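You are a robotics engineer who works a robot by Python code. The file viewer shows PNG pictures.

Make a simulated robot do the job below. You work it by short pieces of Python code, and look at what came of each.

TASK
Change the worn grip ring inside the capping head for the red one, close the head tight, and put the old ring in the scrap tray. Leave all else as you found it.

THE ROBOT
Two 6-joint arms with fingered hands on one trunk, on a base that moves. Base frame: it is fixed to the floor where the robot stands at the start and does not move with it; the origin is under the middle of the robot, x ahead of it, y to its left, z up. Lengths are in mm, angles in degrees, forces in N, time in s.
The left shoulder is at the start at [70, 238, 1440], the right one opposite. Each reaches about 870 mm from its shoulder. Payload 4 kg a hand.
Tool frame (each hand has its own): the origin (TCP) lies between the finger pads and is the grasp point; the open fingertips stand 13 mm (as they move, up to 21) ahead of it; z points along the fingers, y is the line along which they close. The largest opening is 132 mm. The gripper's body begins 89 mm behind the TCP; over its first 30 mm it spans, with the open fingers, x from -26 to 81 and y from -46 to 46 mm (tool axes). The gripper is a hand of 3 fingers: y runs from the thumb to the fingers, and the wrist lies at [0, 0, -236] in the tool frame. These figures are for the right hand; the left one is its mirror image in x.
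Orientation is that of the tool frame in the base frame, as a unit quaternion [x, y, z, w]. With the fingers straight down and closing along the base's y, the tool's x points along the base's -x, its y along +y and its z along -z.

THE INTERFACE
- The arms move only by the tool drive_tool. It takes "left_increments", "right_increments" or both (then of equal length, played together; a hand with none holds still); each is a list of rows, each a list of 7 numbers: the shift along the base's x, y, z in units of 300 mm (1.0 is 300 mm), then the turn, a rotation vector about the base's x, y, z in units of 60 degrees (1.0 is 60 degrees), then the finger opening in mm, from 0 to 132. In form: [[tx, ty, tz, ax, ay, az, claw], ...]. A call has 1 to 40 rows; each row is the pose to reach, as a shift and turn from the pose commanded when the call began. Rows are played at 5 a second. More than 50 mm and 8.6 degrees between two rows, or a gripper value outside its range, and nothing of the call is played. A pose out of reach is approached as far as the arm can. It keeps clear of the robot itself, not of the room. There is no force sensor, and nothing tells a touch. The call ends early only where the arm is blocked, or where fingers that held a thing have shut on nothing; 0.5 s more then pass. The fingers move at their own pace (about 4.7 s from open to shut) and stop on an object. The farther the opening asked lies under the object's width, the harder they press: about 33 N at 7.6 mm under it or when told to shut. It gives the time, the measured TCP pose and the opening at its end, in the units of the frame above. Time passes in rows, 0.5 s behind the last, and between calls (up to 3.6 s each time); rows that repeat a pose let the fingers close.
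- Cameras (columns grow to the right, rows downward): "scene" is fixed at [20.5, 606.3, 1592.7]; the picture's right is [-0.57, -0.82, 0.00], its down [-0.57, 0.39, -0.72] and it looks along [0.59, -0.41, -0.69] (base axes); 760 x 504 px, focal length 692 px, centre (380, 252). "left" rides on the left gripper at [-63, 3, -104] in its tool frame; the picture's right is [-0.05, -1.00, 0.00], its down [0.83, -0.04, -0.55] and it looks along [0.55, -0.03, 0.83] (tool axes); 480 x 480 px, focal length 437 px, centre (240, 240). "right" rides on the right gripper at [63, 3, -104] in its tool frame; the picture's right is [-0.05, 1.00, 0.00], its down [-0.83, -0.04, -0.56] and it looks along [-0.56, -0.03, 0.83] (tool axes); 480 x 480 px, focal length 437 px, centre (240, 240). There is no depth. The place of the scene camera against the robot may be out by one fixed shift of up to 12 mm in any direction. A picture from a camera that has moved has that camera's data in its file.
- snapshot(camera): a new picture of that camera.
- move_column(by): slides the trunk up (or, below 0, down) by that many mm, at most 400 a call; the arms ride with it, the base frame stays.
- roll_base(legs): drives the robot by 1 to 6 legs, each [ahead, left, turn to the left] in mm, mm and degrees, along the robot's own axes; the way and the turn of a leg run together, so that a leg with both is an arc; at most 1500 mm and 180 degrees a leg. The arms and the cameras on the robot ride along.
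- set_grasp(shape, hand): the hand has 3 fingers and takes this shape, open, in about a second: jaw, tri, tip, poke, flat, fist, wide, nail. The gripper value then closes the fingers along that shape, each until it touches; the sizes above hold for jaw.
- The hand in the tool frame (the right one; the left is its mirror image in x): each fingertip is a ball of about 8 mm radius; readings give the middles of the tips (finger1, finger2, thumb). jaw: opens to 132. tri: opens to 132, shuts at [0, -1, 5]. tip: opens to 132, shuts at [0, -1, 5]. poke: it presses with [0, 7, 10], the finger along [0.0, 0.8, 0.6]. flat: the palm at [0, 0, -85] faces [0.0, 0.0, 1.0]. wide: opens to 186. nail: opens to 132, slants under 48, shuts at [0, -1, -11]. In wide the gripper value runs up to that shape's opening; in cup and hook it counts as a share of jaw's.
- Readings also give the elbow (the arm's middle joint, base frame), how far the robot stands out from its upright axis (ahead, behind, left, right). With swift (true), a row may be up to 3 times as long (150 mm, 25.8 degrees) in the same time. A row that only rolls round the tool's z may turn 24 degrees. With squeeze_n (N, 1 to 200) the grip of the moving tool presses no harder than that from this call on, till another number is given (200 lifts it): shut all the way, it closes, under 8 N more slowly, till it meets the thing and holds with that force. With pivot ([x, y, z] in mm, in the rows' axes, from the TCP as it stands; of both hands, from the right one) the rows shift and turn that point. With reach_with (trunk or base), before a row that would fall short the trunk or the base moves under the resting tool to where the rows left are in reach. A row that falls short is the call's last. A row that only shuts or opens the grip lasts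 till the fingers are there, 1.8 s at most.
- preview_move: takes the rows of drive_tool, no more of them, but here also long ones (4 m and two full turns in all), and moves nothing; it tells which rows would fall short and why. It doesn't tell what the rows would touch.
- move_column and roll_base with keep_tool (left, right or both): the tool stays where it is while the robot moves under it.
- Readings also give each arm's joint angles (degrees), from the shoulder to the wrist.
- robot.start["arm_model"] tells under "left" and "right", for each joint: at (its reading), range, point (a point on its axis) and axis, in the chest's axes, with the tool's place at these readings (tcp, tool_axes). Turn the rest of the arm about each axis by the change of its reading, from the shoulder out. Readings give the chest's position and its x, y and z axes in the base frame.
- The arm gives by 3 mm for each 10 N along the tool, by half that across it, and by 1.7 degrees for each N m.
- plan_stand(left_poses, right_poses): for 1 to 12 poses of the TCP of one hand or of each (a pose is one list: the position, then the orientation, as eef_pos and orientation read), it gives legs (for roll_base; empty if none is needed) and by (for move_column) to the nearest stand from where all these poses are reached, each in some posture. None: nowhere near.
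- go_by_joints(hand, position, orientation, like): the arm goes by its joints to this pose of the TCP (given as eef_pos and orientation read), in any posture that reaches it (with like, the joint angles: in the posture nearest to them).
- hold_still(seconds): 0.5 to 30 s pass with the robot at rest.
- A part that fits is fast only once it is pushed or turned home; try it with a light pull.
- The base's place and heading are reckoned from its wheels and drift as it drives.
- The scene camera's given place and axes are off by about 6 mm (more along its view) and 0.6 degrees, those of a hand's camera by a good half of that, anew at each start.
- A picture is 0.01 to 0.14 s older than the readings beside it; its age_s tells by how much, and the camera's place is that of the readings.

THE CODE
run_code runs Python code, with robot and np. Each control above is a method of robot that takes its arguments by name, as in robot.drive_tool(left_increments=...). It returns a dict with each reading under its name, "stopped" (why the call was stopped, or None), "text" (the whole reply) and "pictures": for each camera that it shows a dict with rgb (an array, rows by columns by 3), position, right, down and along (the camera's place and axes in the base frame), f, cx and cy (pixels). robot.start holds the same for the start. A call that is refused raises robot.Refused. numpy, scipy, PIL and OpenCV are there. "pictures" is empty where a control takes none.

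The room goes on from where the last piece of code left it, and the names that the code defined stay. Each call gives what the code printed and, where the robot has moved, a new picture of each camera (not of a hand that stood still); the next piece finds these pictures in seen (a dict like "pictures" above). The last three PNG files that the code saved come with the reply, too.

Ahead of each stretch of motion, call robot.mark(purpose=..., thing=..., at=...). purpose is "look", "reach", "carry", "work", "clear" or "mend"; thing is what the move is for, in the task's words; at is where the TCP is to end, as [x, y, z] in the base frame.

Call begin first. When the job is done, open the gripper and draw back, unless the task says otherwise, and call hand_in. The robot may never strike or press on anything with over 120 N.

Request:
begin()

```text
The code runs in /workdir/runs/start0.
clock: 0.0
left_eef_pos: [345.9, 518.1, 985.1]
left_orientation: [0.0, 1.0, -0.001, -0.001]
left_gripper_width: 132.1
left_shape: jaw
left_fingertips: [[-11.8, 73.7, 5.0], [11.9, 73.8, 5.4], [-0.1, -74.6, 3.5]]
left_joint angles: [-29.1, 78.6, 0.0, 102.0, 72.5, -63.8, 103.1]
left_elbow: [62.9, 551.3, 1373.0]
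right_eef_pos: [545.0, -235.8, 1032.2]
right_orientation: [0.0, 1.0, -0.001, -0.002]
right_gripper_width: 131.9
right_shape: jaw
right_fingertips: [[12.4, 74.4, 5.4], [-12.4, 73.6, 5.6], [0.2, -74.5, 4.2]]
right_joint angles: [26.9, 0.0, 0.0, 87.1, 0.0, -113.9, -90.0]
right_elbow: [244.3, -238.0, 1168.2]
trunk travel left (down, up): [-886.0, 54.0]
robot x, y, heading: [-0.7, 0.5, 0.3]
stands out: [583.0, 235.0, 618.0, 322.0]
chest position: [3.8, 1.6, 1439.0]
chest axes: [[1.0, 0.0, -0.0021], [0.0, 1.0, -0.0012], [0.0021, 0.0012, 1.0]]
at 0 s; pictures: scene, right, left
```

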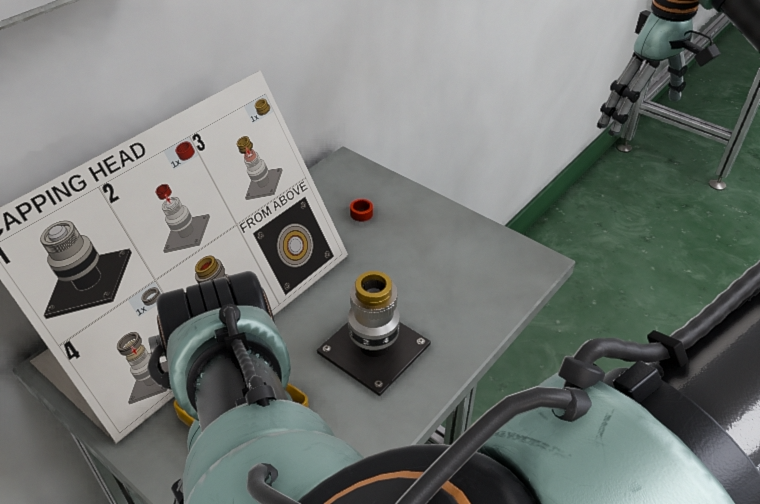

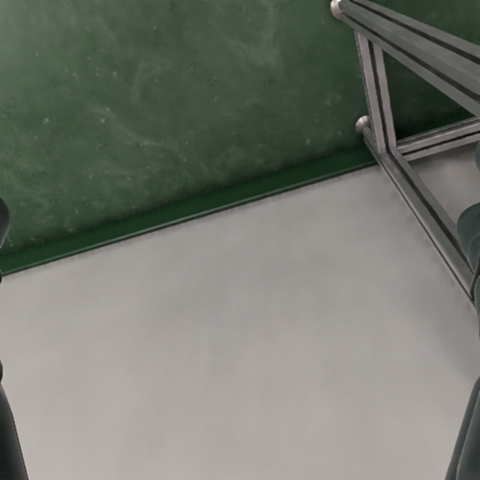

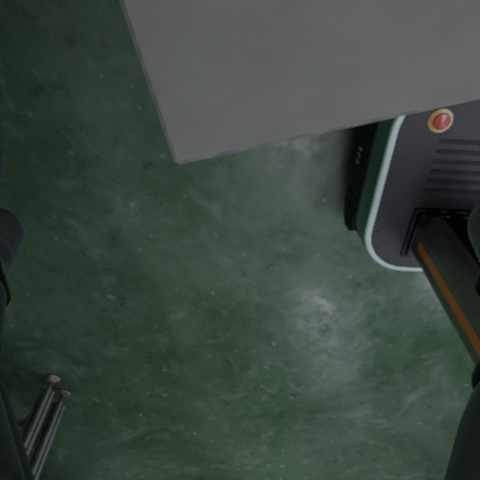

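```python
from PIL import Image
import json
s=robot.start
print(s.keys())
for k,p in s['pictures'].items():
    print(k,{a:b for a,b in p.items() if a!='rgb'})
print(json.dumps(s['arm_model']))
def crop(p,box,sc,name):
    im=Image.fromarray(p['rgb']).crop(box); im=im.resize((int(im.width*sc),int(im.height*sc)),Image.LANCZOS); im.save(name)
sc=s['pictures']['scene']
crop(sc,(0,60,360,450),3.5,'a.png')
crop(sc,(290,180,450,410),6,'b.png')
```

```text
dict_keys(['stopped', 'text', 'clock', 'left_eef_pos', 'left_orientation', 'left_gripper_width', 'left_shape', 'left_fingertips', 'left_joint angles', 'left_elbow', 'right_eef_pos', 'right_orientation', 'right_gripper_width', 'right_shape', 'right_fingertips', 'right_joint angles', 'right_elbow', 'trunk travel left (down, up)', 'robot x, y, heading', 'stands out', 'chest position', 'chest axes', 'pictures', 'arm_model'])
scene {'position': array([  20.5,  606.3, 1592.7]), 'right': array([-0.5685, -0.8227,  0.    ]), 'down': array([-0.5689,  0.3932, -0.7223]), 'along': array([ 0.5942, -0.4106, -0.6916]), 'f': 692.4, 'cx': 380.0, 'cy': 252.0, 'age_s': 0.03}
right {'position': array([ 479.9, -231.7, 1133.3]), 'right': array([ 0.0508,  0.9987, -0.0021]), 'down': array([ 0.8319, -0.0411,  0.5534]), 'along': array([ 0.5526, -0.0299, -0.8329]), 'f': 437.0, 'cx': 240.0, 'cy': 240.0, 'age_s': 0.046}
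left {'position': array([ 410.5,  522.5, 1089.2]), 'right': array([ 0.0535, -0.9986,  0.001 ]), 'down': array([-0.83  , -0.0439,  0.5561]), 'along': array([-0.5553, -0.0306, -0.8311]), 'f': 437.0, 'cx': 240.0, 'cy': 240.0, 'age_s': 0.033}
{"left": {"at": [-29.15, 78.62, 0.0, 102.02, 72.5, -63.82, 103.14], "range": [[-66.0, 170.0], [-23.0, 147.0], [0.0, 0.0], [2.0, 144.0], [-164.0, 164.0], [-115.0, 115.0], [-172.0, 172.0]], "point": [[67.0, 166.2, 0.8], [67.0, 236.0, 0.9], [57.8, 330.3, -15.6], [62.4, 550.3, -68.6], [153.4, 558.4, -120.9], [341.2, 514.7, -215.1], [341.3, 514.8, -270.1]], "axis": [[0.0, -1.0, -0.0012], [0.8744, 0.0006, -0.4852], [0.0, 0.0, 0.0], [-0.4757, -0.1963, -0.8575], [-0.8752, 0.2037, 0.4389], [-0.2274, -0.9738, -0.0016], [-0.0028, -0.001, 1.0]], "slides": [false, false, false, false, false, false, false], "tcp": [341.8, 515.0, -451.4], "tool_axes": [[-1.0, 0.0002, -0.0028], [0.0002, 1.0, 0.001], [0.0028, 0.001, -1.0]]}, "right": {"at": [26.86, 0.02, 0.0, 87.1, 0.01, -113.9, -90.02], "range": [[-66.0, 170.0], [-23.0, 147.0], [0.0, 0.0], [2.0, 144.0], [-164.0, 164.0], [-115.0, 115.0], [-172.0, 172.0]], "point": [[67.0, -169.6, 0.4], [67.0, -239.4, 0.3], [110.6, -239.3, -85.4], [239.1, -239.2, -271.8], [343.4, -239.2, -257.9], [539.3, -239.3, -170.3], [539.5, -239.2, -225.3]], "axis": [[0.0, -1.0, -0.0012], [-0.8911, 0.0005, -0.4538], [0.0, 0.0, 0.0], [-0.0002, -1.0, -0.0009], [0.9129, -0.0005, 0.4081], [-0.0001, -1.0, -0.0011], [0.0032, 0.0011, -1.0]], "slides": [false, false, false, false, false, false, false], "tcp": [540.0, -239.0, -406.7], "tool_axes": [[-1.0, -0.0003, -0.0032], [-0.0004, 1.0, 0.0011], [0.0032, 0.0011, -1.0]]}}
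at 0 s; pictures: a.png, b.png
```

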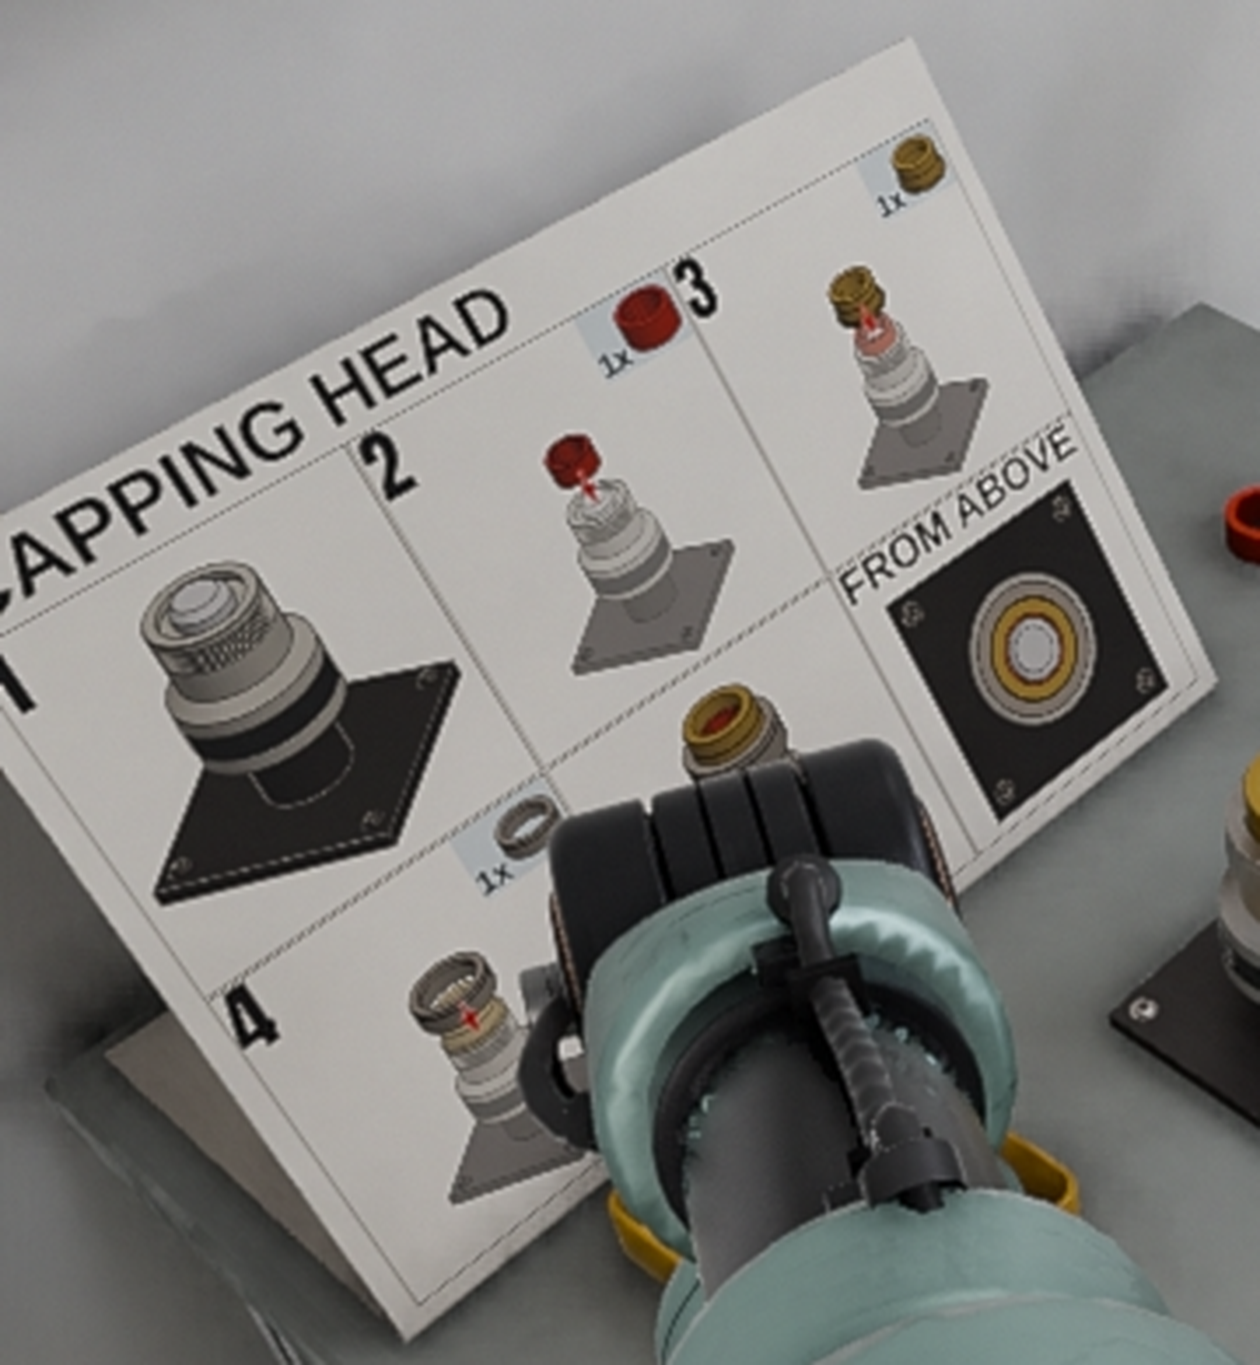

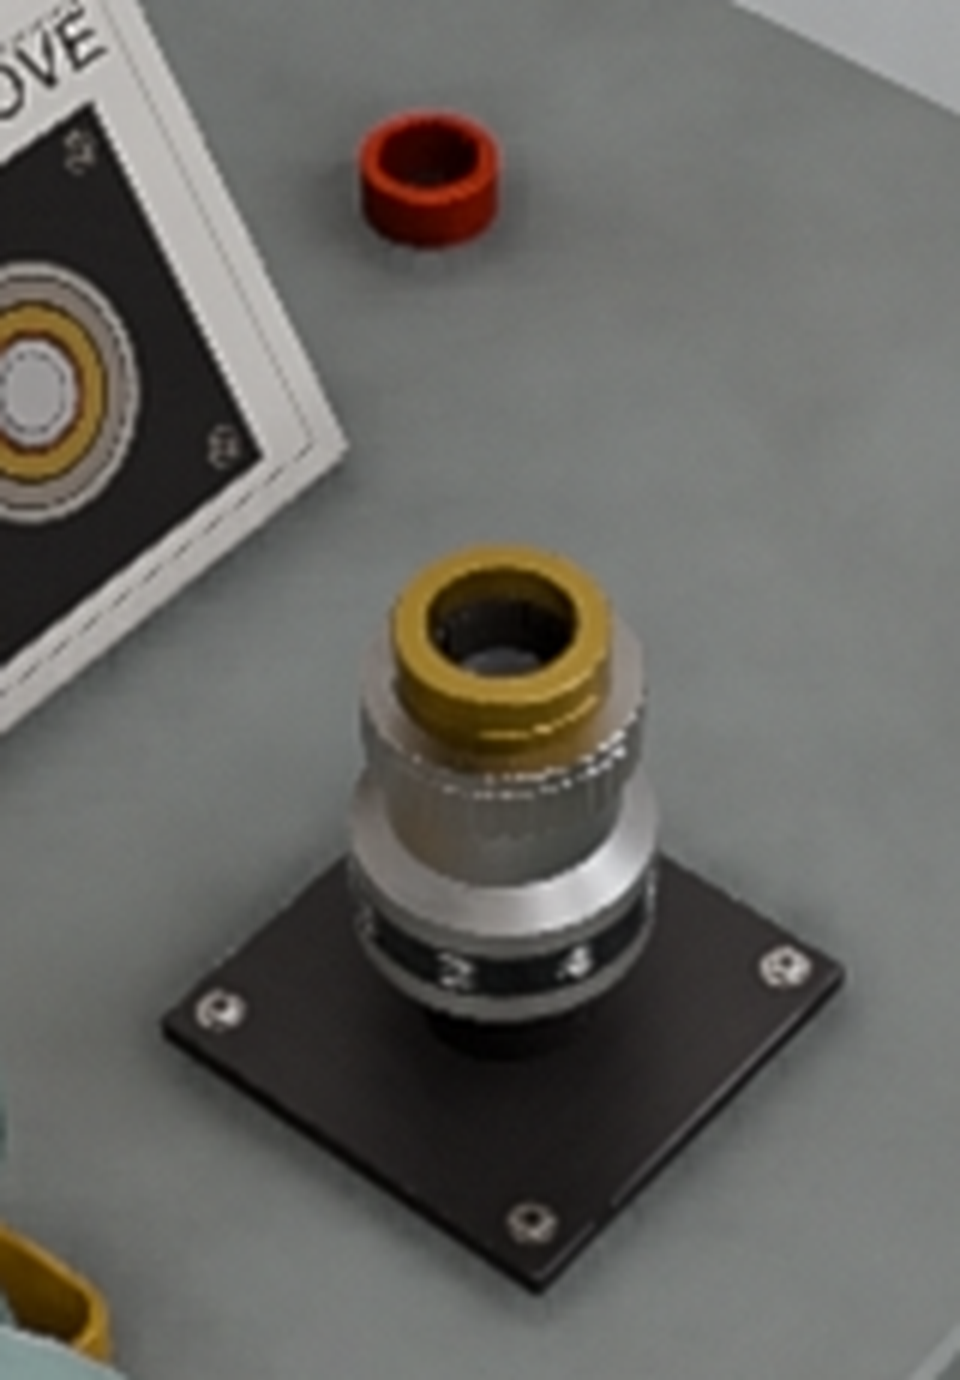

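```python
def ray(p,u,v):
    d=np.array(p['along'])+np.array(p['right'])*(u-p['cx'])/p['f']+np.array(p['down'])*(v-p['cy'])/p['f']
    return np.array(p['position'],float),d/np.linalg.norm(d)
def hit(p,u,v,z):
    o,d=ray(p,u,v); return o+d*(z-o[2])/d[2]
def proj(p,X):
    d=np.asarray(X,float)-p['position']
    a=d@p['along']
    return np.stack([p['cx']+p['f']*(d@p['right'])/a,p['cy']+p['f']*(d@p['down'])/a],-1)
L0=s['pictures']['left']
for z in (700,750,800,850,900):
    print(z,[hit(sc,*q,z)[:2].round() for q in [(574,263),(423,441),(343,148),(14,371),(100,467)]],[hit(L0,*q,z)[:2].round() for q in [(178,162),(479,98),(124,0)]])
crop(sc,(20,160,230,440),5,'a.png')
crop(sc,(140,80,340,310),6,'b.png')
crop(sc,(0,0,760,504),2,'c.png')
```

```text
700 [array([ 561., -200.]), array([426., 250.]), array([1108.,  -45.]), array([893., 707.]), array([652., 649.])] [array([237., 572.]), array([312., 306.]), array([372., 611.])]
750 [array([ 531., -155.]), array([403., 270.]), array([1047.,   -9.]), array([844., 701.]), array([616., 647.])] [array([259., 566.]), array([325., 334.]), array([377., 600.])]
800 [array([ 501., -109.]), array([380., 290.]), array([986.,  28.]), array([795., 696.]), array([581., 645.])] [array([282., 559.]), array([337., 362.]), array([382., 588.])]
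850 [array([470., -64.]), array([358., 310.]), array([925.,  64.]), array([746., 690.]), array([546., 642.])] [array([304., 553.]), array([350., 389.]), array([387., 577.])]
900 [array([440., -19.]), array([335., 330.]), array([864., 101.]), array([697., 684.]), array([510., 640.])] [array([326., 547.]), array([363., 417.]), array([392., 566.])]
at 0 s; pictures: a.png, b.png, c.png
```

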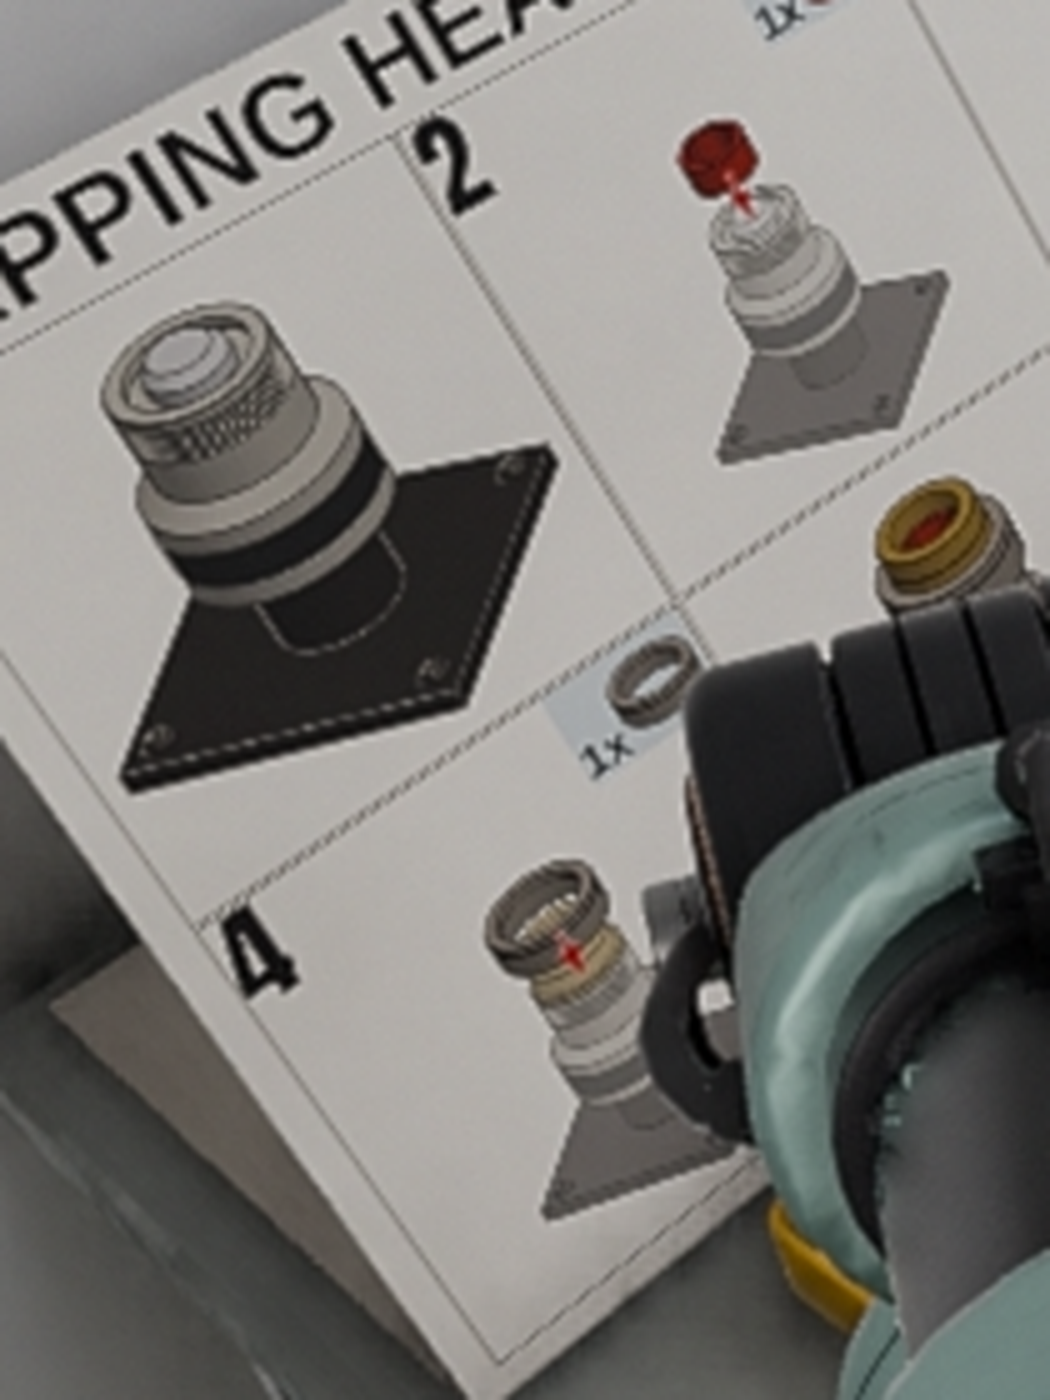

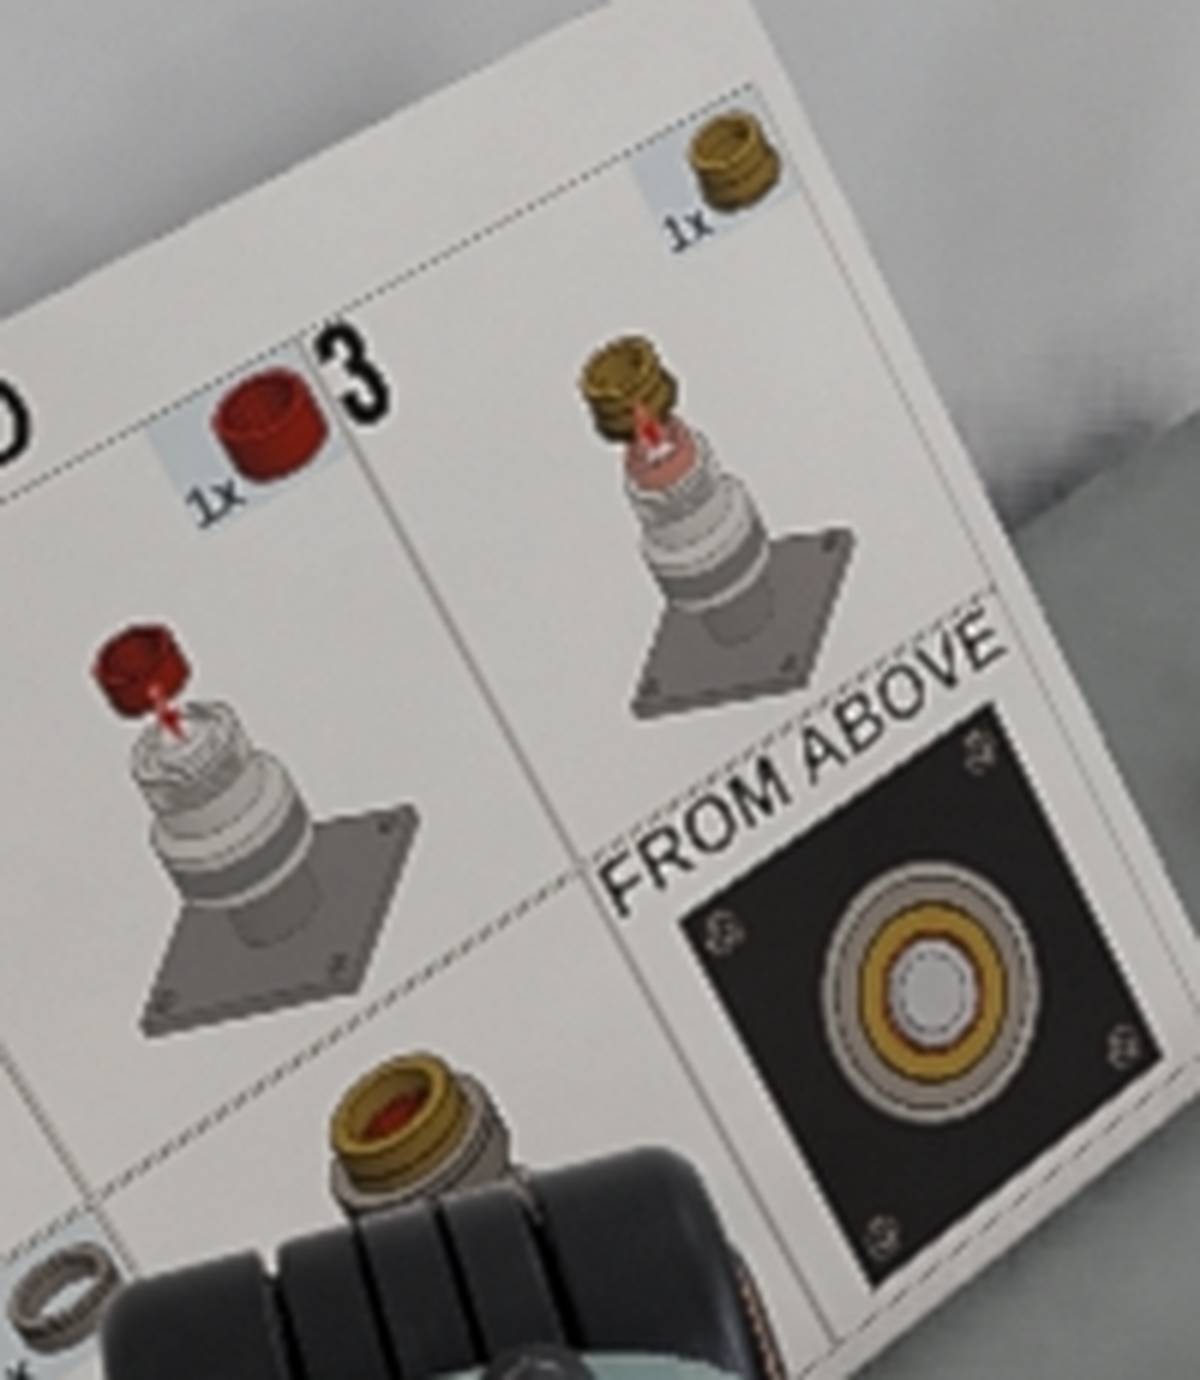

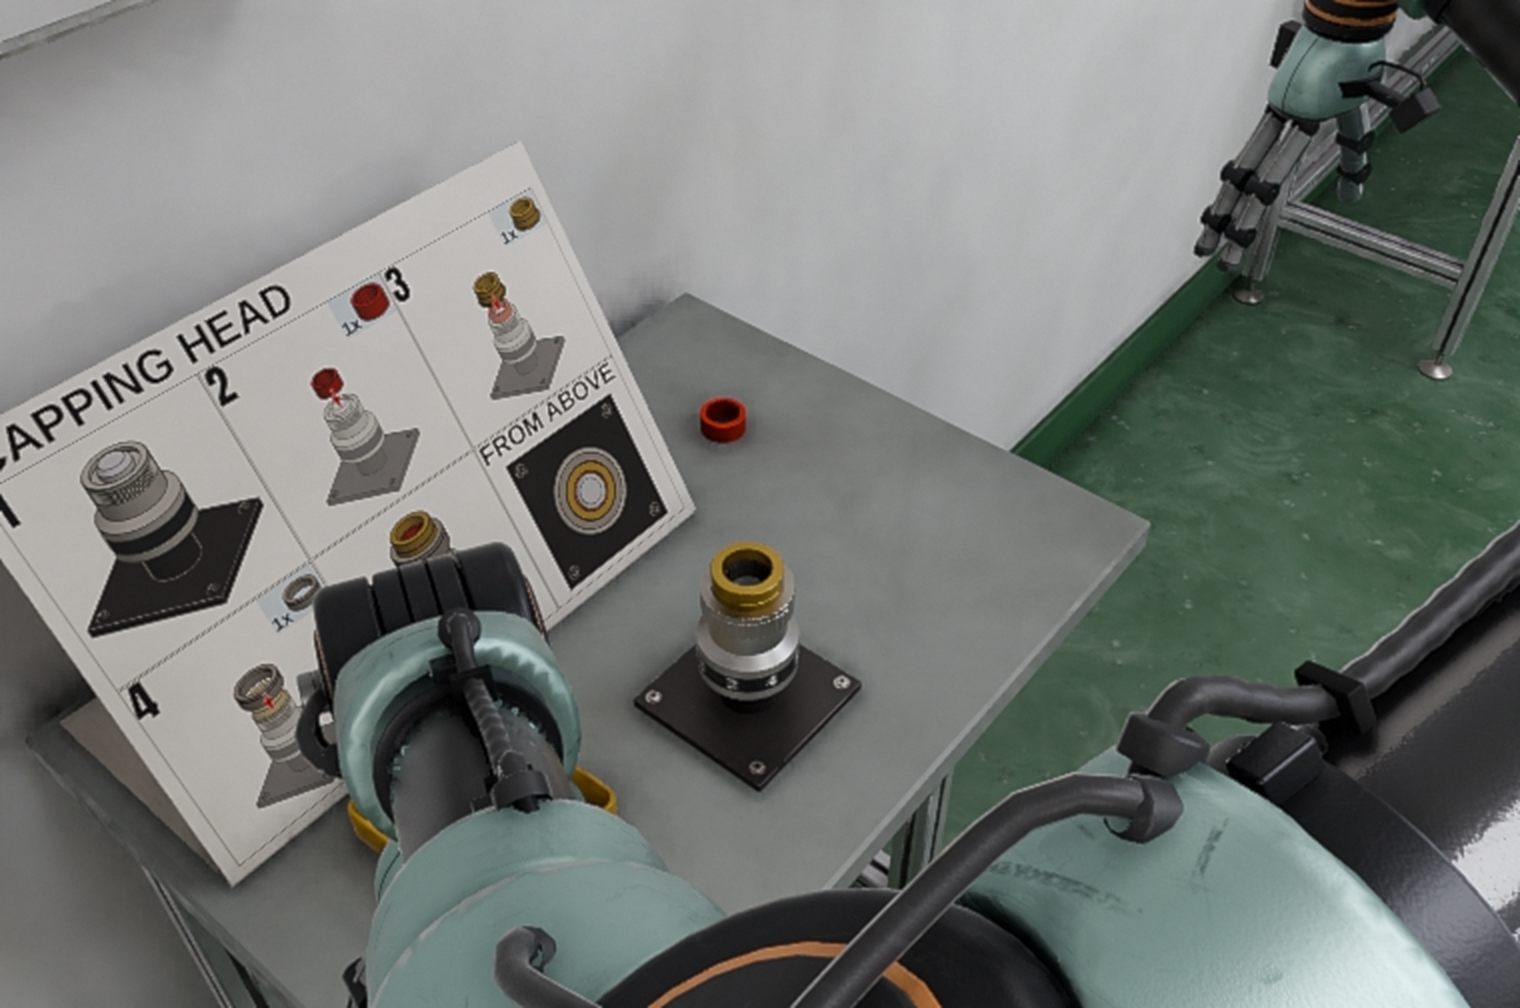

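```python
ZT=825
def b(u,v): return (290+u/6,180+v/6)
pl=[hit(sc,*b(*q),ZT+6) for q in [(163,1022),(540,1278),(846,968)]]
print(np.round(pl),np.linalg.norm(pl[0]-pl[1]),np.linalg.norm(pl[2]-pl[1]))
C=(pl[0]+pl[2])/2; print('centre',C)
for z in range(900,1010,10): print(z,proj(sc,[C[0],C[1],z]).round(1),((proj(sc,[C[0],C[1],z])-[290,180])*6).round())
print('red',hit(sc,*b(430,158),ZT+22),hit(sc,*b(361,160),ZT+22),hit(sc,*b(500,160),ZT+22),hit(sc,*b(430,247),ZT))
print('board',hit(sc,347,255,ZT),hit(sc,116,443,ZT))
for z in (1000,1050,1100): print(hit(sc,260,71,z))
print('tray',hit(sc,307,398,ZT+25),hit(sc,175,403,ZT+25),hit(sc,289,384,ZT+25),hit(sc,192,420,ZT+25))
print('table',[hit(sc,*q,ZT)[:2].round() for q in [(574,261),(343,147),(14,371)]])
d=(np.array([C[0],C[1],960])-sc['position'])@sc['along']; print('mm/px6',d/sc['f']/6, np.array([218,148,284,308])*d/sc['f']/6)
```

```text
[[562. 338. 831.]
 [455. 306. 831.]
 [485. 198. 831.]] 111.98427578100163 112.10741713094953
centre [523.86206179 267.92954976 831.        ]
900 [374.1 313.1] [505. 799.]
910 [374.1 308.1] [504. 768.]
920 [374. 303.] [504. 738.]
930 [374.  297.8] [504. 707.]
940 [373.9 292.5] [504. 675.]
950 [373.9 287.2] [503. 643.]
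960 [373.8 281.7] [503. 610.]
970 [373.8 276.2] [503. 577.]
980 [373.7 270.6] [502. 544.]
990 [373.7 264.9] [502. 509.]
1000 [373.6 259.1] [502. 475.]
red [769.45711955 126.02439816 847.        ] [779.66394965 142.31706091 847.        ] [757.6495481  110.45910462 847.        ] [759.27165392 133.26391731 825.        ]
board [704.32837337 197.78403468 825.        ] [584.11625439 616.25005426 825.        ]
[1012.4235308   169.18276381 1000.        ]
[ 928.7451496  206.057847  1050.       ]
[ 845.06676839  242.9329302  1100.        ]
tray [490.61746719 394.24404638 850.        ] [578.93266345 535.21384525 850.        ] [522.43398174 402.54345129 850.        ] [543.58213498 527.63325142 850.        ]
table [array([489., -90.]), array([958.,  44.]), array([771., 693.])]
mm/px6 0.21076640766109458 [45.94707687 31.19342833 59.85765978 64.91605356]
at 0 s; pictures: none, as the robot has not moved
```

```python
crop(sc,(400,360,520,460),8,'a.png')
crop(L0,(300,60,480,380),4,'b.png')
for z in (0,150,200,250,300):
    print(z,[hit(L0,*q,z)[:2].round() for q in [(398,118),(366,232),(395,269),(441,120),(345,225),(355,128)]])
for z in (0,100,200,300,400,500): print('leg',z,hit(sc,468,400,z).round(),hit(sc,455,440,z).round(),hit(sc,435,438,z).round())
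Q=[0,1,0,0]
P=[[524,268,940]+Q,[524,268,1020]+Q,[769,126,850]+Q,[520,470,890]+Q]
print(robot.plan_stand(left_poses=P)['text'])
print(robot.plan_stand(right_poses=P)['text'])
```

```text
0 [array([ 74., 103.]), array([-269.,  111.]), array([-401.,   -9.]), array([75., -7.]), array([-248.,  178.]), array([ 43., 207.])]
150 [array([121., 161.]), array([-175.,  168.]), array([-289.,   64.]), array([121.,  66.]), array([-157.,  225.]), array([ 94., 250.])]
200 [array([136., 180.]), array([-144.,  187.]), array([-252.,   88.]), array([137.,  90.]), array([-127.,  241.]), array([110., 265.])]
250 [array([152., 200.]), array([-113.,  205.]), array([-215.,  113.]), array([152., 115.]), array([-97., 257.]), array([127., 279.])]
300 [array([167., 219.]), array([-82., 224.]), array([-177.,  137.]), array([168., 139.]), array([-67., 273.]), array([144., 294.])]
leg 0 [ 774. -205.    0.] [699. -99.   0.] [733. -60.   0.]
leg 100 [ 727. -154.  100.] [656. -54. 100.] [688. -18. 100.]
leg 200 [ 680. -103.  200.] [614. -10. 200.] [644.  24. 200.]
leg 300 [632. -52. 300.] [571.  34. 300.] [599.  66. 300.]
leg 400 [585.  -1. 400.] [529.  78. 400.] [554. 108. 400.]
leg 500 [538.  49. 500.] [486. 123. 500.] [509. 149. 500.]
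legs: [[225.0, -75.0, 0.0]]
by: 0.0
legs: [[75.0, 150.0, 0.0], [0.0, 0.0, 60.0]]
by: -100.0
at 0 s; pictures: scene, a.png, b.png
```

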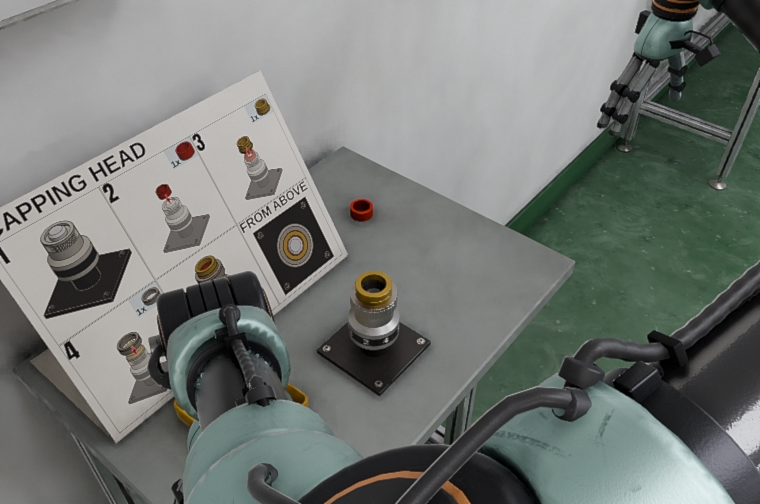

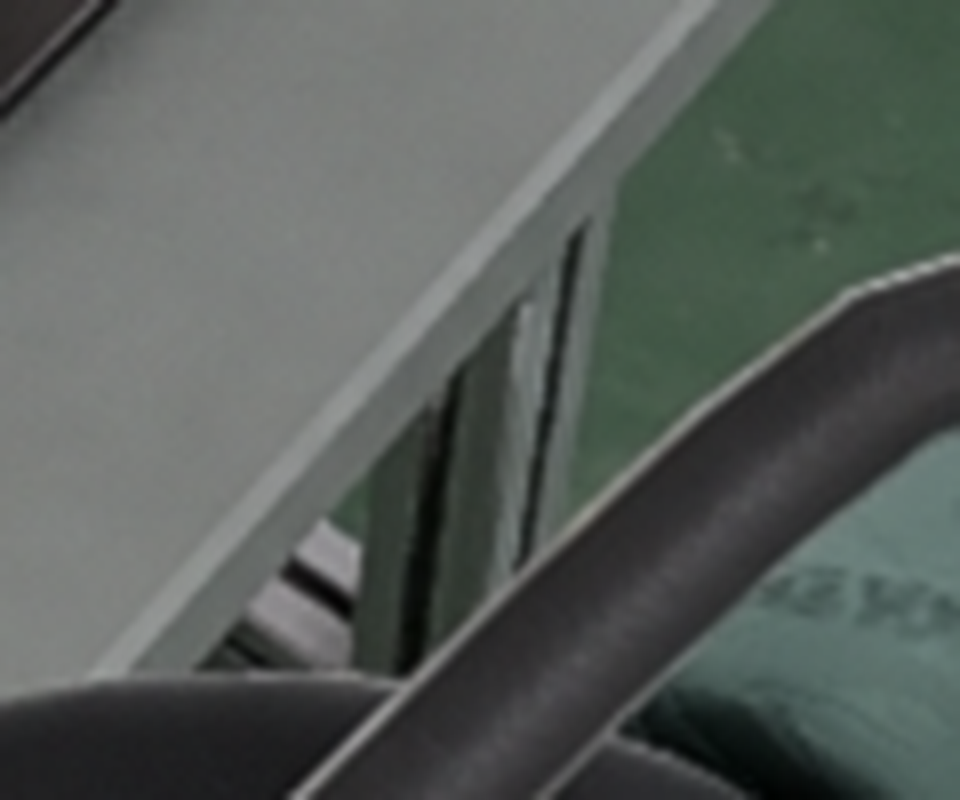

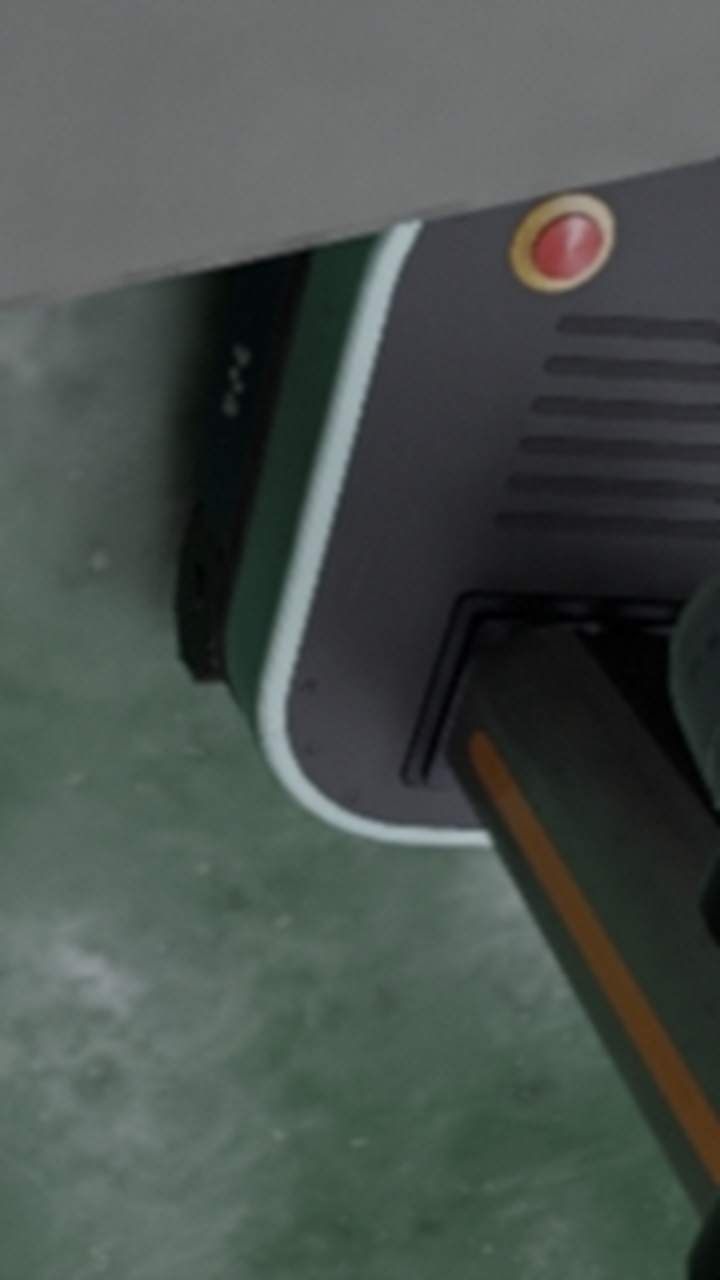

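```python
from scipy.spatial.transform import Rotation as Rot
from scipy.optimize import least_squares
AM=s['arm_model']
def fk(q,hand='left'):
    m=AM[hand]; R=np.eye(3); t=np.zeros(3); pts=[]
    for i in range(7):
        ax=np.array(m['axis'][i]); p=np.array(m['point'][i]); pts.append(R@p+t)
        if not ax.any(): continue
        Ri=Rot.from_rotvec(ax/np.linalg.norm(ax)*np.radians(q[i]-m['at'][i])).as_matrix()
        t=R@(p-Ri@p)+t; R=R@Ri
    return R@np.array(m['tcp'])+t, R@np.array(m['tool_axes']).T, np.array(pts)
RD=np.diag([-1.,1,-1])
def Rz(a): return Rot.from_euler('z',a,degrees=True).as_matrix()
def ik(P,R,stand,hand='left',q0=(10,15,0,80,0,-90,90)):
    x,y,h,H=stand; Rb=Rz(h); Pc=Rb.T@(np.array(P,float)-[x,y,H])-[4.5,1,0]; Rc=Rb.T@R
    def f(v):
        q=np.insert(v,2,0); p,r,_=fk(q,hand)
        return np.r_[p-Pc,200*Rot.from_matrix(r@Rc.T).as_rotvec()]
    r=least_squares(f,np.delete(np.array(q0,float),2))
    q=np.insert(r.x,2,0)
    return q,np.linalg.norm(r.fun),(fk(q,hand)[2]+[4.5,1,0])@Rb.T+[x,y,H]
T={'head':[524,268,940],'headup':[524,268,1020],'red':[769,126,850],'tray':[520,470,880],'park1':[600,130,850],'park2':[540,100,850]}
for st in [(225,-75,0,1439),(200,-100,10,1400),(215,-130,16,1380),(230,-160,16,1400),(240,-190,20,1400),(200,-100,10,1340)]:
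    print(st,'front gap to table edge',round(np.array([0.958,0.286])@(np.array([489,-90])-st[:2])))
    for k,P in T.items():
        q,e,pts=ik(P,RD,st); print('  ',k,q.round(),round(e,1),pts[3].round())
```

```text
(225, -75, 0, 1439) front gap to table edge 249
   head [-24.  35.   0. 121.  32. -92. 108.] 0.0 [ 218.  348. 1189.]
   headup [-24.  55.   0. 132.  48. -93. 124.] 0.0 [ 248.  424. 1259.]
   red [ 26.  -4.   0.  55.  -4. -81.  92.] 0.0 [ 462.  140. 1165.]
   tray [-26.  58.   0.  88.  59. -63.  88.] 0.0 [ 248.  434. 1275.]
   park1 [ -8.  -6.   0.  97.  -6. -89.  89.] 0.0 [ 285.  129. 1120.]
   park2 [-18. -14.   0. 105. -13. -87.  86.] 0.0 [ 227.   87. 1135.]
(200, -100, 10, 1400) front gap to table edge 280
   head [  -4.   19.    0.  115.   20. -110.   89.] 0.0 [ 218.  250. 1096.]
   headup [   1.   24.    0.  124.   29. -122.   96.] 0.0 [ 243.  282. 1110.]
   red [ 42. -11.   0.  35.  -8. -77.  89.] 0.0 [ 468.  126. 1186.]
   tray [  1.  43.   0.  82.  43. -85.  74.] 0.0 [ 225.  366. 1166.]
   park1 [  3. -14.   0.  92. -14. -94.  80.] 0.0 [ 287.   80. 1091.]
   park2 [ -9. -21.   0. 103. -20. -93.  76.] 0.0 [ 231.   31. 1100.]
(215, -130, 16, 1380) front gap to table edge 274
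   head [   1.   16.    0.  114.   17. -114.   81.] 0.0 [ 230.  212. 1073.]
   headup [   8.   19.    0.  122.   25. -127.   87.] 0.0 [ 258.  240. 1086.]
   red [ 43. -14.   0.  35. -10. -79.  86.] 0.0 [ 465.  108. 1174.]
   tray [ 11.  38.   0.  77.  37. -91.  66.] 0.0 [ 238.  327. 1137.]
   park1 [  4. -16.   0.  93. -16. -97.  73.] 0.0 [ 294.   47. 1076.]
   park2 [ -8. -23.   0. 105. -23. -95.  68.] 0.0 [ 241.   -6. 1085.]
(230, -160, 16, 1400) front gap to table edge 268
   head [  -2.   23.    0.  111.   25. -108.   83.] 0.0 [ 219.  216. 1106.]
   headup [   4.   29.    0.  120.   34. -119.   90.] 0.0 [ 236.  252. 1124.]
   red [ 40. -11.   0.  37.  -8. -78.  83.] 0.0 [ 468.   92. 1181.]
   tray [ 12.  39.   0.  70.  38. -86.  61.] 0.0 [ 254.  304. 1163.]
   park1 [  3. -10.   0.  92. -10. -95.  74.] 0.0 [ 294.   46. 1088.]
   park2 [ -9. -15.   0. 104. -15. -94.  70.] 0.0 [2.390e+02 1.000e+00 1.091e+03]
(240, -190, 20, 1400) front gap to table edge 267
   head [   3.   22.    0.  106.   23. -108.   76.] 0.0 [ 227.  184. 1105.]
   headup [   8.   27.    0.  115.   31. -120.   83.] 0.0 [ 242.  216. 1121.]
   red [ 45. -11.   0.  28.  -8. -74.  80.] 0.0 [ 477.   81. 1200.]
   tray [ 21.  35.   0.  60.  32. -86.  53.] 0.0 [ 279.  270. 1166.]
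   park1 [  5. -10.   0.  89. -10. -95.  70.] 0.0 [ 300.   27. 1089.]
   park2 [ -7. -14.   0. 102. -14. -95.  67.] 0.0 [ 245.  -17. 1088.]
(200, -100, 10, 1340) front gap to table edge 280
   head [  -0.   23.    0.  122.   27. -119.   94.] 0.0 [ 235.  274. 1046.]
   headup [   8.   28.    0.  129.   38. -131.  103.] 0.0 [ 274.  306. 1065.]
   red [ 38. -12.   0.  52. -10. -91.  87.] 0.0 [ 453.  117. 1112.]
   tray [ -1.  51.   0.  91.  51. -90.  80.] 0.0 [ 213.  395. 1137.]
   park1 [   4.  -16.    0.  101.  -17. -104.   77.] 0.0 [ 294.   67. 1035.]
   park2 [  -9.  -26.    0.  112.  -26. -101.   70.] 0.0 [ 239.    7. 1051.]
at 0 s; pictures: none, as the robot has not moved
```

```python
st=(222,-112,10,1439)
for k,P in T.items():
    q,e,pts=ik(P,RD,st); print('  ',k,q.round(),round(e,1),pts[3].round())
def show(r):
    for k in ['stopped','clock','left_eef_pos','left_orientation','left_gripper_width','left_fingertips','left_joint angles','robot x, y, heading','chest position']:
        print(k,r.get(k),end='; ')
    print()
leg=Rz(-5)@np.array([222,-112,0])
robot.mark(purpose='reach',thing='capping head',at=[473,458,985])
r=robot.roll_base(legs=[[float(leg[0]),float(leg[1]),10]])
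print(r['text'])
for k,p in r['pictures'].items(): print(k,{a:b for a,b in p.items() if a!='rgb'})
```

```text
head [ -10.   22.    0.  113.   22. -101.   88.] 0.0 [ 210.  248. 1142.]
   headup [  -6.   29.    0.  123.   32. -113.   97.] 0.0 [ 223.  288. 1159.]
   red [ 39.  -9.   0.  33.  -8. -72.  88.] 0.0 [ 478.  121. 1212.]
   tray [ -1.  42.   0.  76.  43. -79.  70.] 0.0 [ 240.  349. 1200.]
   park1 [ -0. -10.   0.  89. -10. -88.  80.] 0.0 [ 289.   82. 1124.]
   park2 [-12. -16.   0.  99. -16. -87.  77.] 0.0 [ 232.   40. 1133.]
clock: 2.5
left_eef_pos: [474.6, 458.3, 986.1]
left_orientation: [-0.089, 0.996, -0.001, -0.001]
left_gripper_width: 132.1
left_shape: jaw
left_fingertips: [[-11.8, 73.7, 5.0], [11.9, 73.8, 5.4], [-0.1, -74.6, 3.5]]
left_joint angles: [-29.2, 78.7, 0.0, 102.0, 72.7, -63.7, 103.1]
left_elbow: [189.9, 442.8, 1370.8]
right_eef_pos: [801.9, -247.6, 1031.3]
right_orientation: [-0.087, 0.996, -0.001, -0.001]
right_gripper_width: 131.9
right_shape: jaw
right_fingertips: [[12.4, 74.4, 5.4], [-12.4, 73.6, 5.6], [0.2, -74.5, 4.2]]
right_joint angles: [26.9, 0.0, 0.0, 87.1, -0.1, -114.0, -90.0]
right_elbow: [502.9, -304.2, 1169.0]
trunk travel left (down, up): [-886.0, 54.0]
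robot x, y, heading: [228.1, -109.5, 10.4]
stands out: [584.0, 259.0, 618.0, 323.0]
chest position: [226.4, -110.0, 1439.8]
chest axes: [[0.9844, 0.1757, -0.0027], [-0.1757, 0.9844, -0.0009], [0.0025, 0.0013, 1.0]]
at 2 s; pictures: scene, right, left
```

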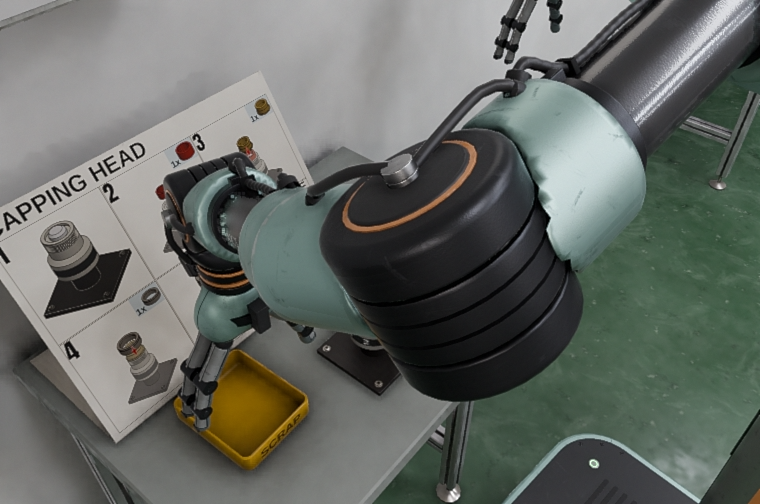

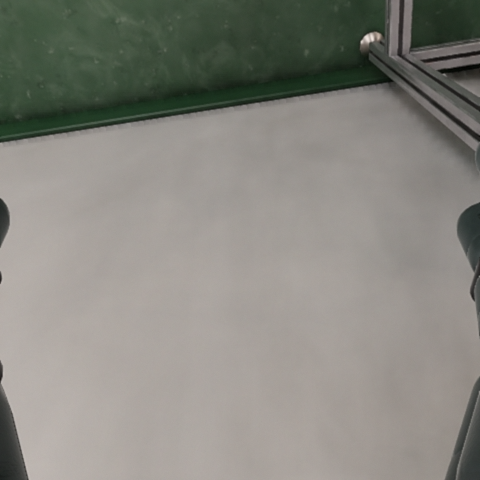

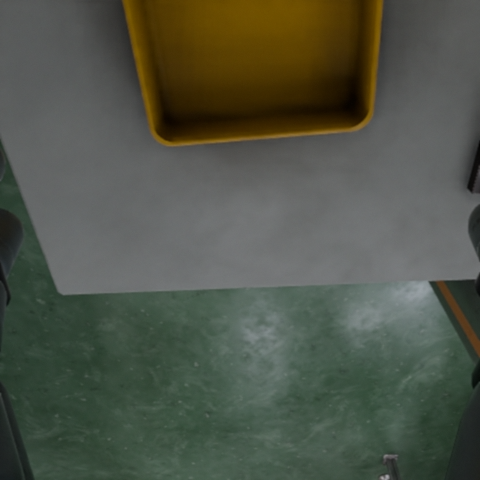

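```python
import cv2
last=r
cmd={'p':np.array(r['left_eef_pos'],float),'R':Rot.from_quat(r['left_orientation']).as_matrix(),'yaw':10.2,'g':132}
PICS={'start':L0,'tray':seen['left'],'scene0':sc,'scene1':seen['scene']}
RD_={'tray':r}
def yaw_of(r):
    R=Rot.from_quat(r['left_orientation']).as_matrix(); M=R@RD.T
    return np.degrees(np.arctan2(M[1,0],M[0,0])),R[:,2]
def show(r):
    y,z=yaw_of(r)
    print('t',r['clock'],'stop',r['stopped'],'pos',np.round(r['left_eef_pos'],1),'cmd',cmd['p'].round(1),'yaw %.1f (%.1f)'%(cmd['yaw']+(y-cmd['yaw']+180)%360-180,cmd['yaw']),'z',z[:2].round(4),'w',r['left_gripper_width'],'tips',np.round(r['left_fingertips'],1).tolist(),'q',np.round(r['left_joint angles'],1).tolist(),'chest',r['chest position'][2])
def play(poses,**kw):
    """poses: list of (p,yaw,g) absolute"""
    global last
    for i in range(0,len(poses),40):
        ch=poses[i:i+40]; rows=[]
        for p,y,g in ch:
            dR=Rz(y)@RD@cmd['R'].T
            rv=Rot.from_matrix(dR).as_rotvec(degrees=True)
            rows.append([*((np.array(p,float)-cmd['p'])/300),*(rv/60),float(g)])
        r=robot.drive_tool(left_increments=[[float(v) for v in q] for q in rows],**kw)
        p,y,g=ch[-1]; cmd.update(p=np.array(p,float),yaw=y,R=Rz(y)@RD,g=g); last=r
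        show(r)
        if r['stopped']:
            print(r['text']); raise RuntimeError('stopped')
    return r
from scipy.interpolate import PchipInterpolator
def path(wps,v=40,w=8.3,start=None,ease=True):
    """wps: list of (p,yaw,g); smooth path through them"""
    st=start or (cmd['p'],cmd['yaw'],cmd['g'])
    A=np.array([[*p,y,g] for p,y,g in [st]+list(wps)],float)
    d=np.diff(A,axis=0); c=np.maximum(np.maximum(np.linalg.norm(d[:,:3],axis=1)/v,abs(d[:,3])/w),1e-3)
    f=PchipInterpolator(np.r_[0,np.cumsum(c)],A); B=f(np.linspace(0,c.sum(),2000))
    d=np.diff(B,axis=0); S=np.r_[0,np.cumsum(np.maximum(np.maximum(np.linalg.norm(d[:,:3],axis=1)/v,abs(d[:,3])/w),1e-7))]
    n=int(np.ceil(S[-1]+(1 if ease else 0))); wt=np.ones(n)
    if ease and n>2: wt[0]=wt[-1]=0.5
    ss=np.cumsum(wt)/wt.sum()*S[-1]
    O=np.stack([np.interp(ss,S,B[:,k]) for k in range(5)],1)
    return [(o[:3],o[3],o[4]) for o in O]
def grab(name):
    PICS[name]=robot.snapshot(camera='left')['pictures']['left']; RD_[name]=last
    PICS[name+'_s']=robot.snapshot(camera='scene')['pictures']['scene']
robot.mark(purpose='reach',thing='nut of the capping head',at=[524,268,938])
r=play(path([((519,288,1025),-160,95)]))
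grab('v1')
```

```text
t 7.3 stop None pos [ 517.8  288.1 1026. ] cmd [ 519.  288. 1025.] yaw -160.1 (-160.0) z [-0.0027  0.0036] w 93.6 tips [[-12.3, 54.6, 6.0], [12.2, 54.9, 4.8], [0.9, -56.1, 4.8]] q [-8.1, 37.2, 0.0, 123.9, 39.1, -108.9, -59.3] chest 1440.3
at 7 s; pictures: scene, left
```

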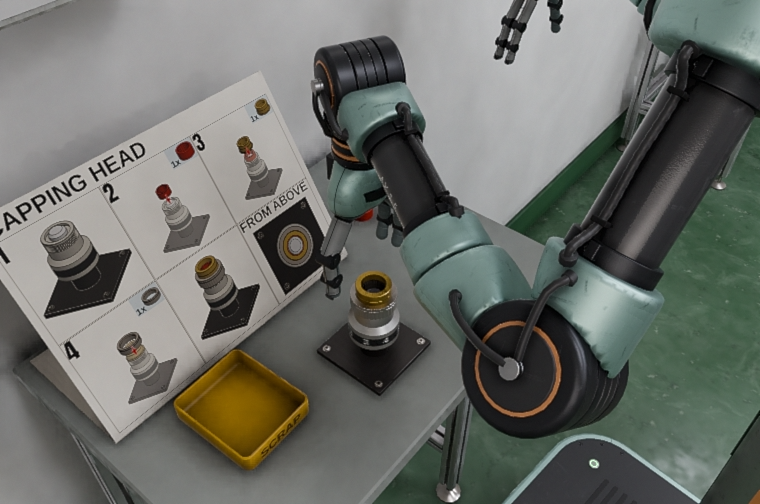

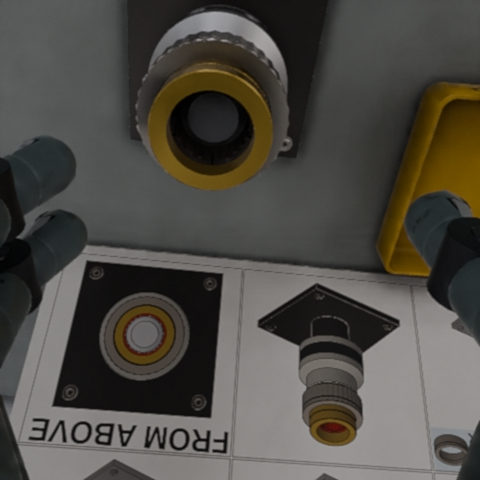

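```python
V1=PICS['v1']
crop(V1,(110,0,320,210),5,'a.png')
im=Image.fromarray(V1['rgb']).crop((30,240,480,480)).rotate(180); im.resize((im.width*3,im.height*3),Image.LANCZOS).save('b.png')
def avg(cam,n=6):
    ps=[robot.snapshot(camera=cam)['pictures'][cam] for _ in range(n)]
    p=dict(ps[-1]); p['rgb']=np.mean([q['rgb'] for q in ps],0).round().astype(np.uint8); return p
S1=avg('scene',3)
crop(S1,(335,260,415,365),12,'c.png')
print({a:b for a,b in V1.items() if a!='rgb'})
```

```text
{'position': array([ 459.3,  264.2, 1129.9]), 'right': array([-0.3896,  0.9209,  0.0031]), 'down': array([0.7669, 0.3226, 0.5549]), 'along': array([ 0.51  ,  0.2186, -0.8319]), 'f': 437.0, 'cx': 240.0, 'cy': 240.0, 'age_s': 0.055}
at 7 s; pictures: a.png, b.png, c.png
```

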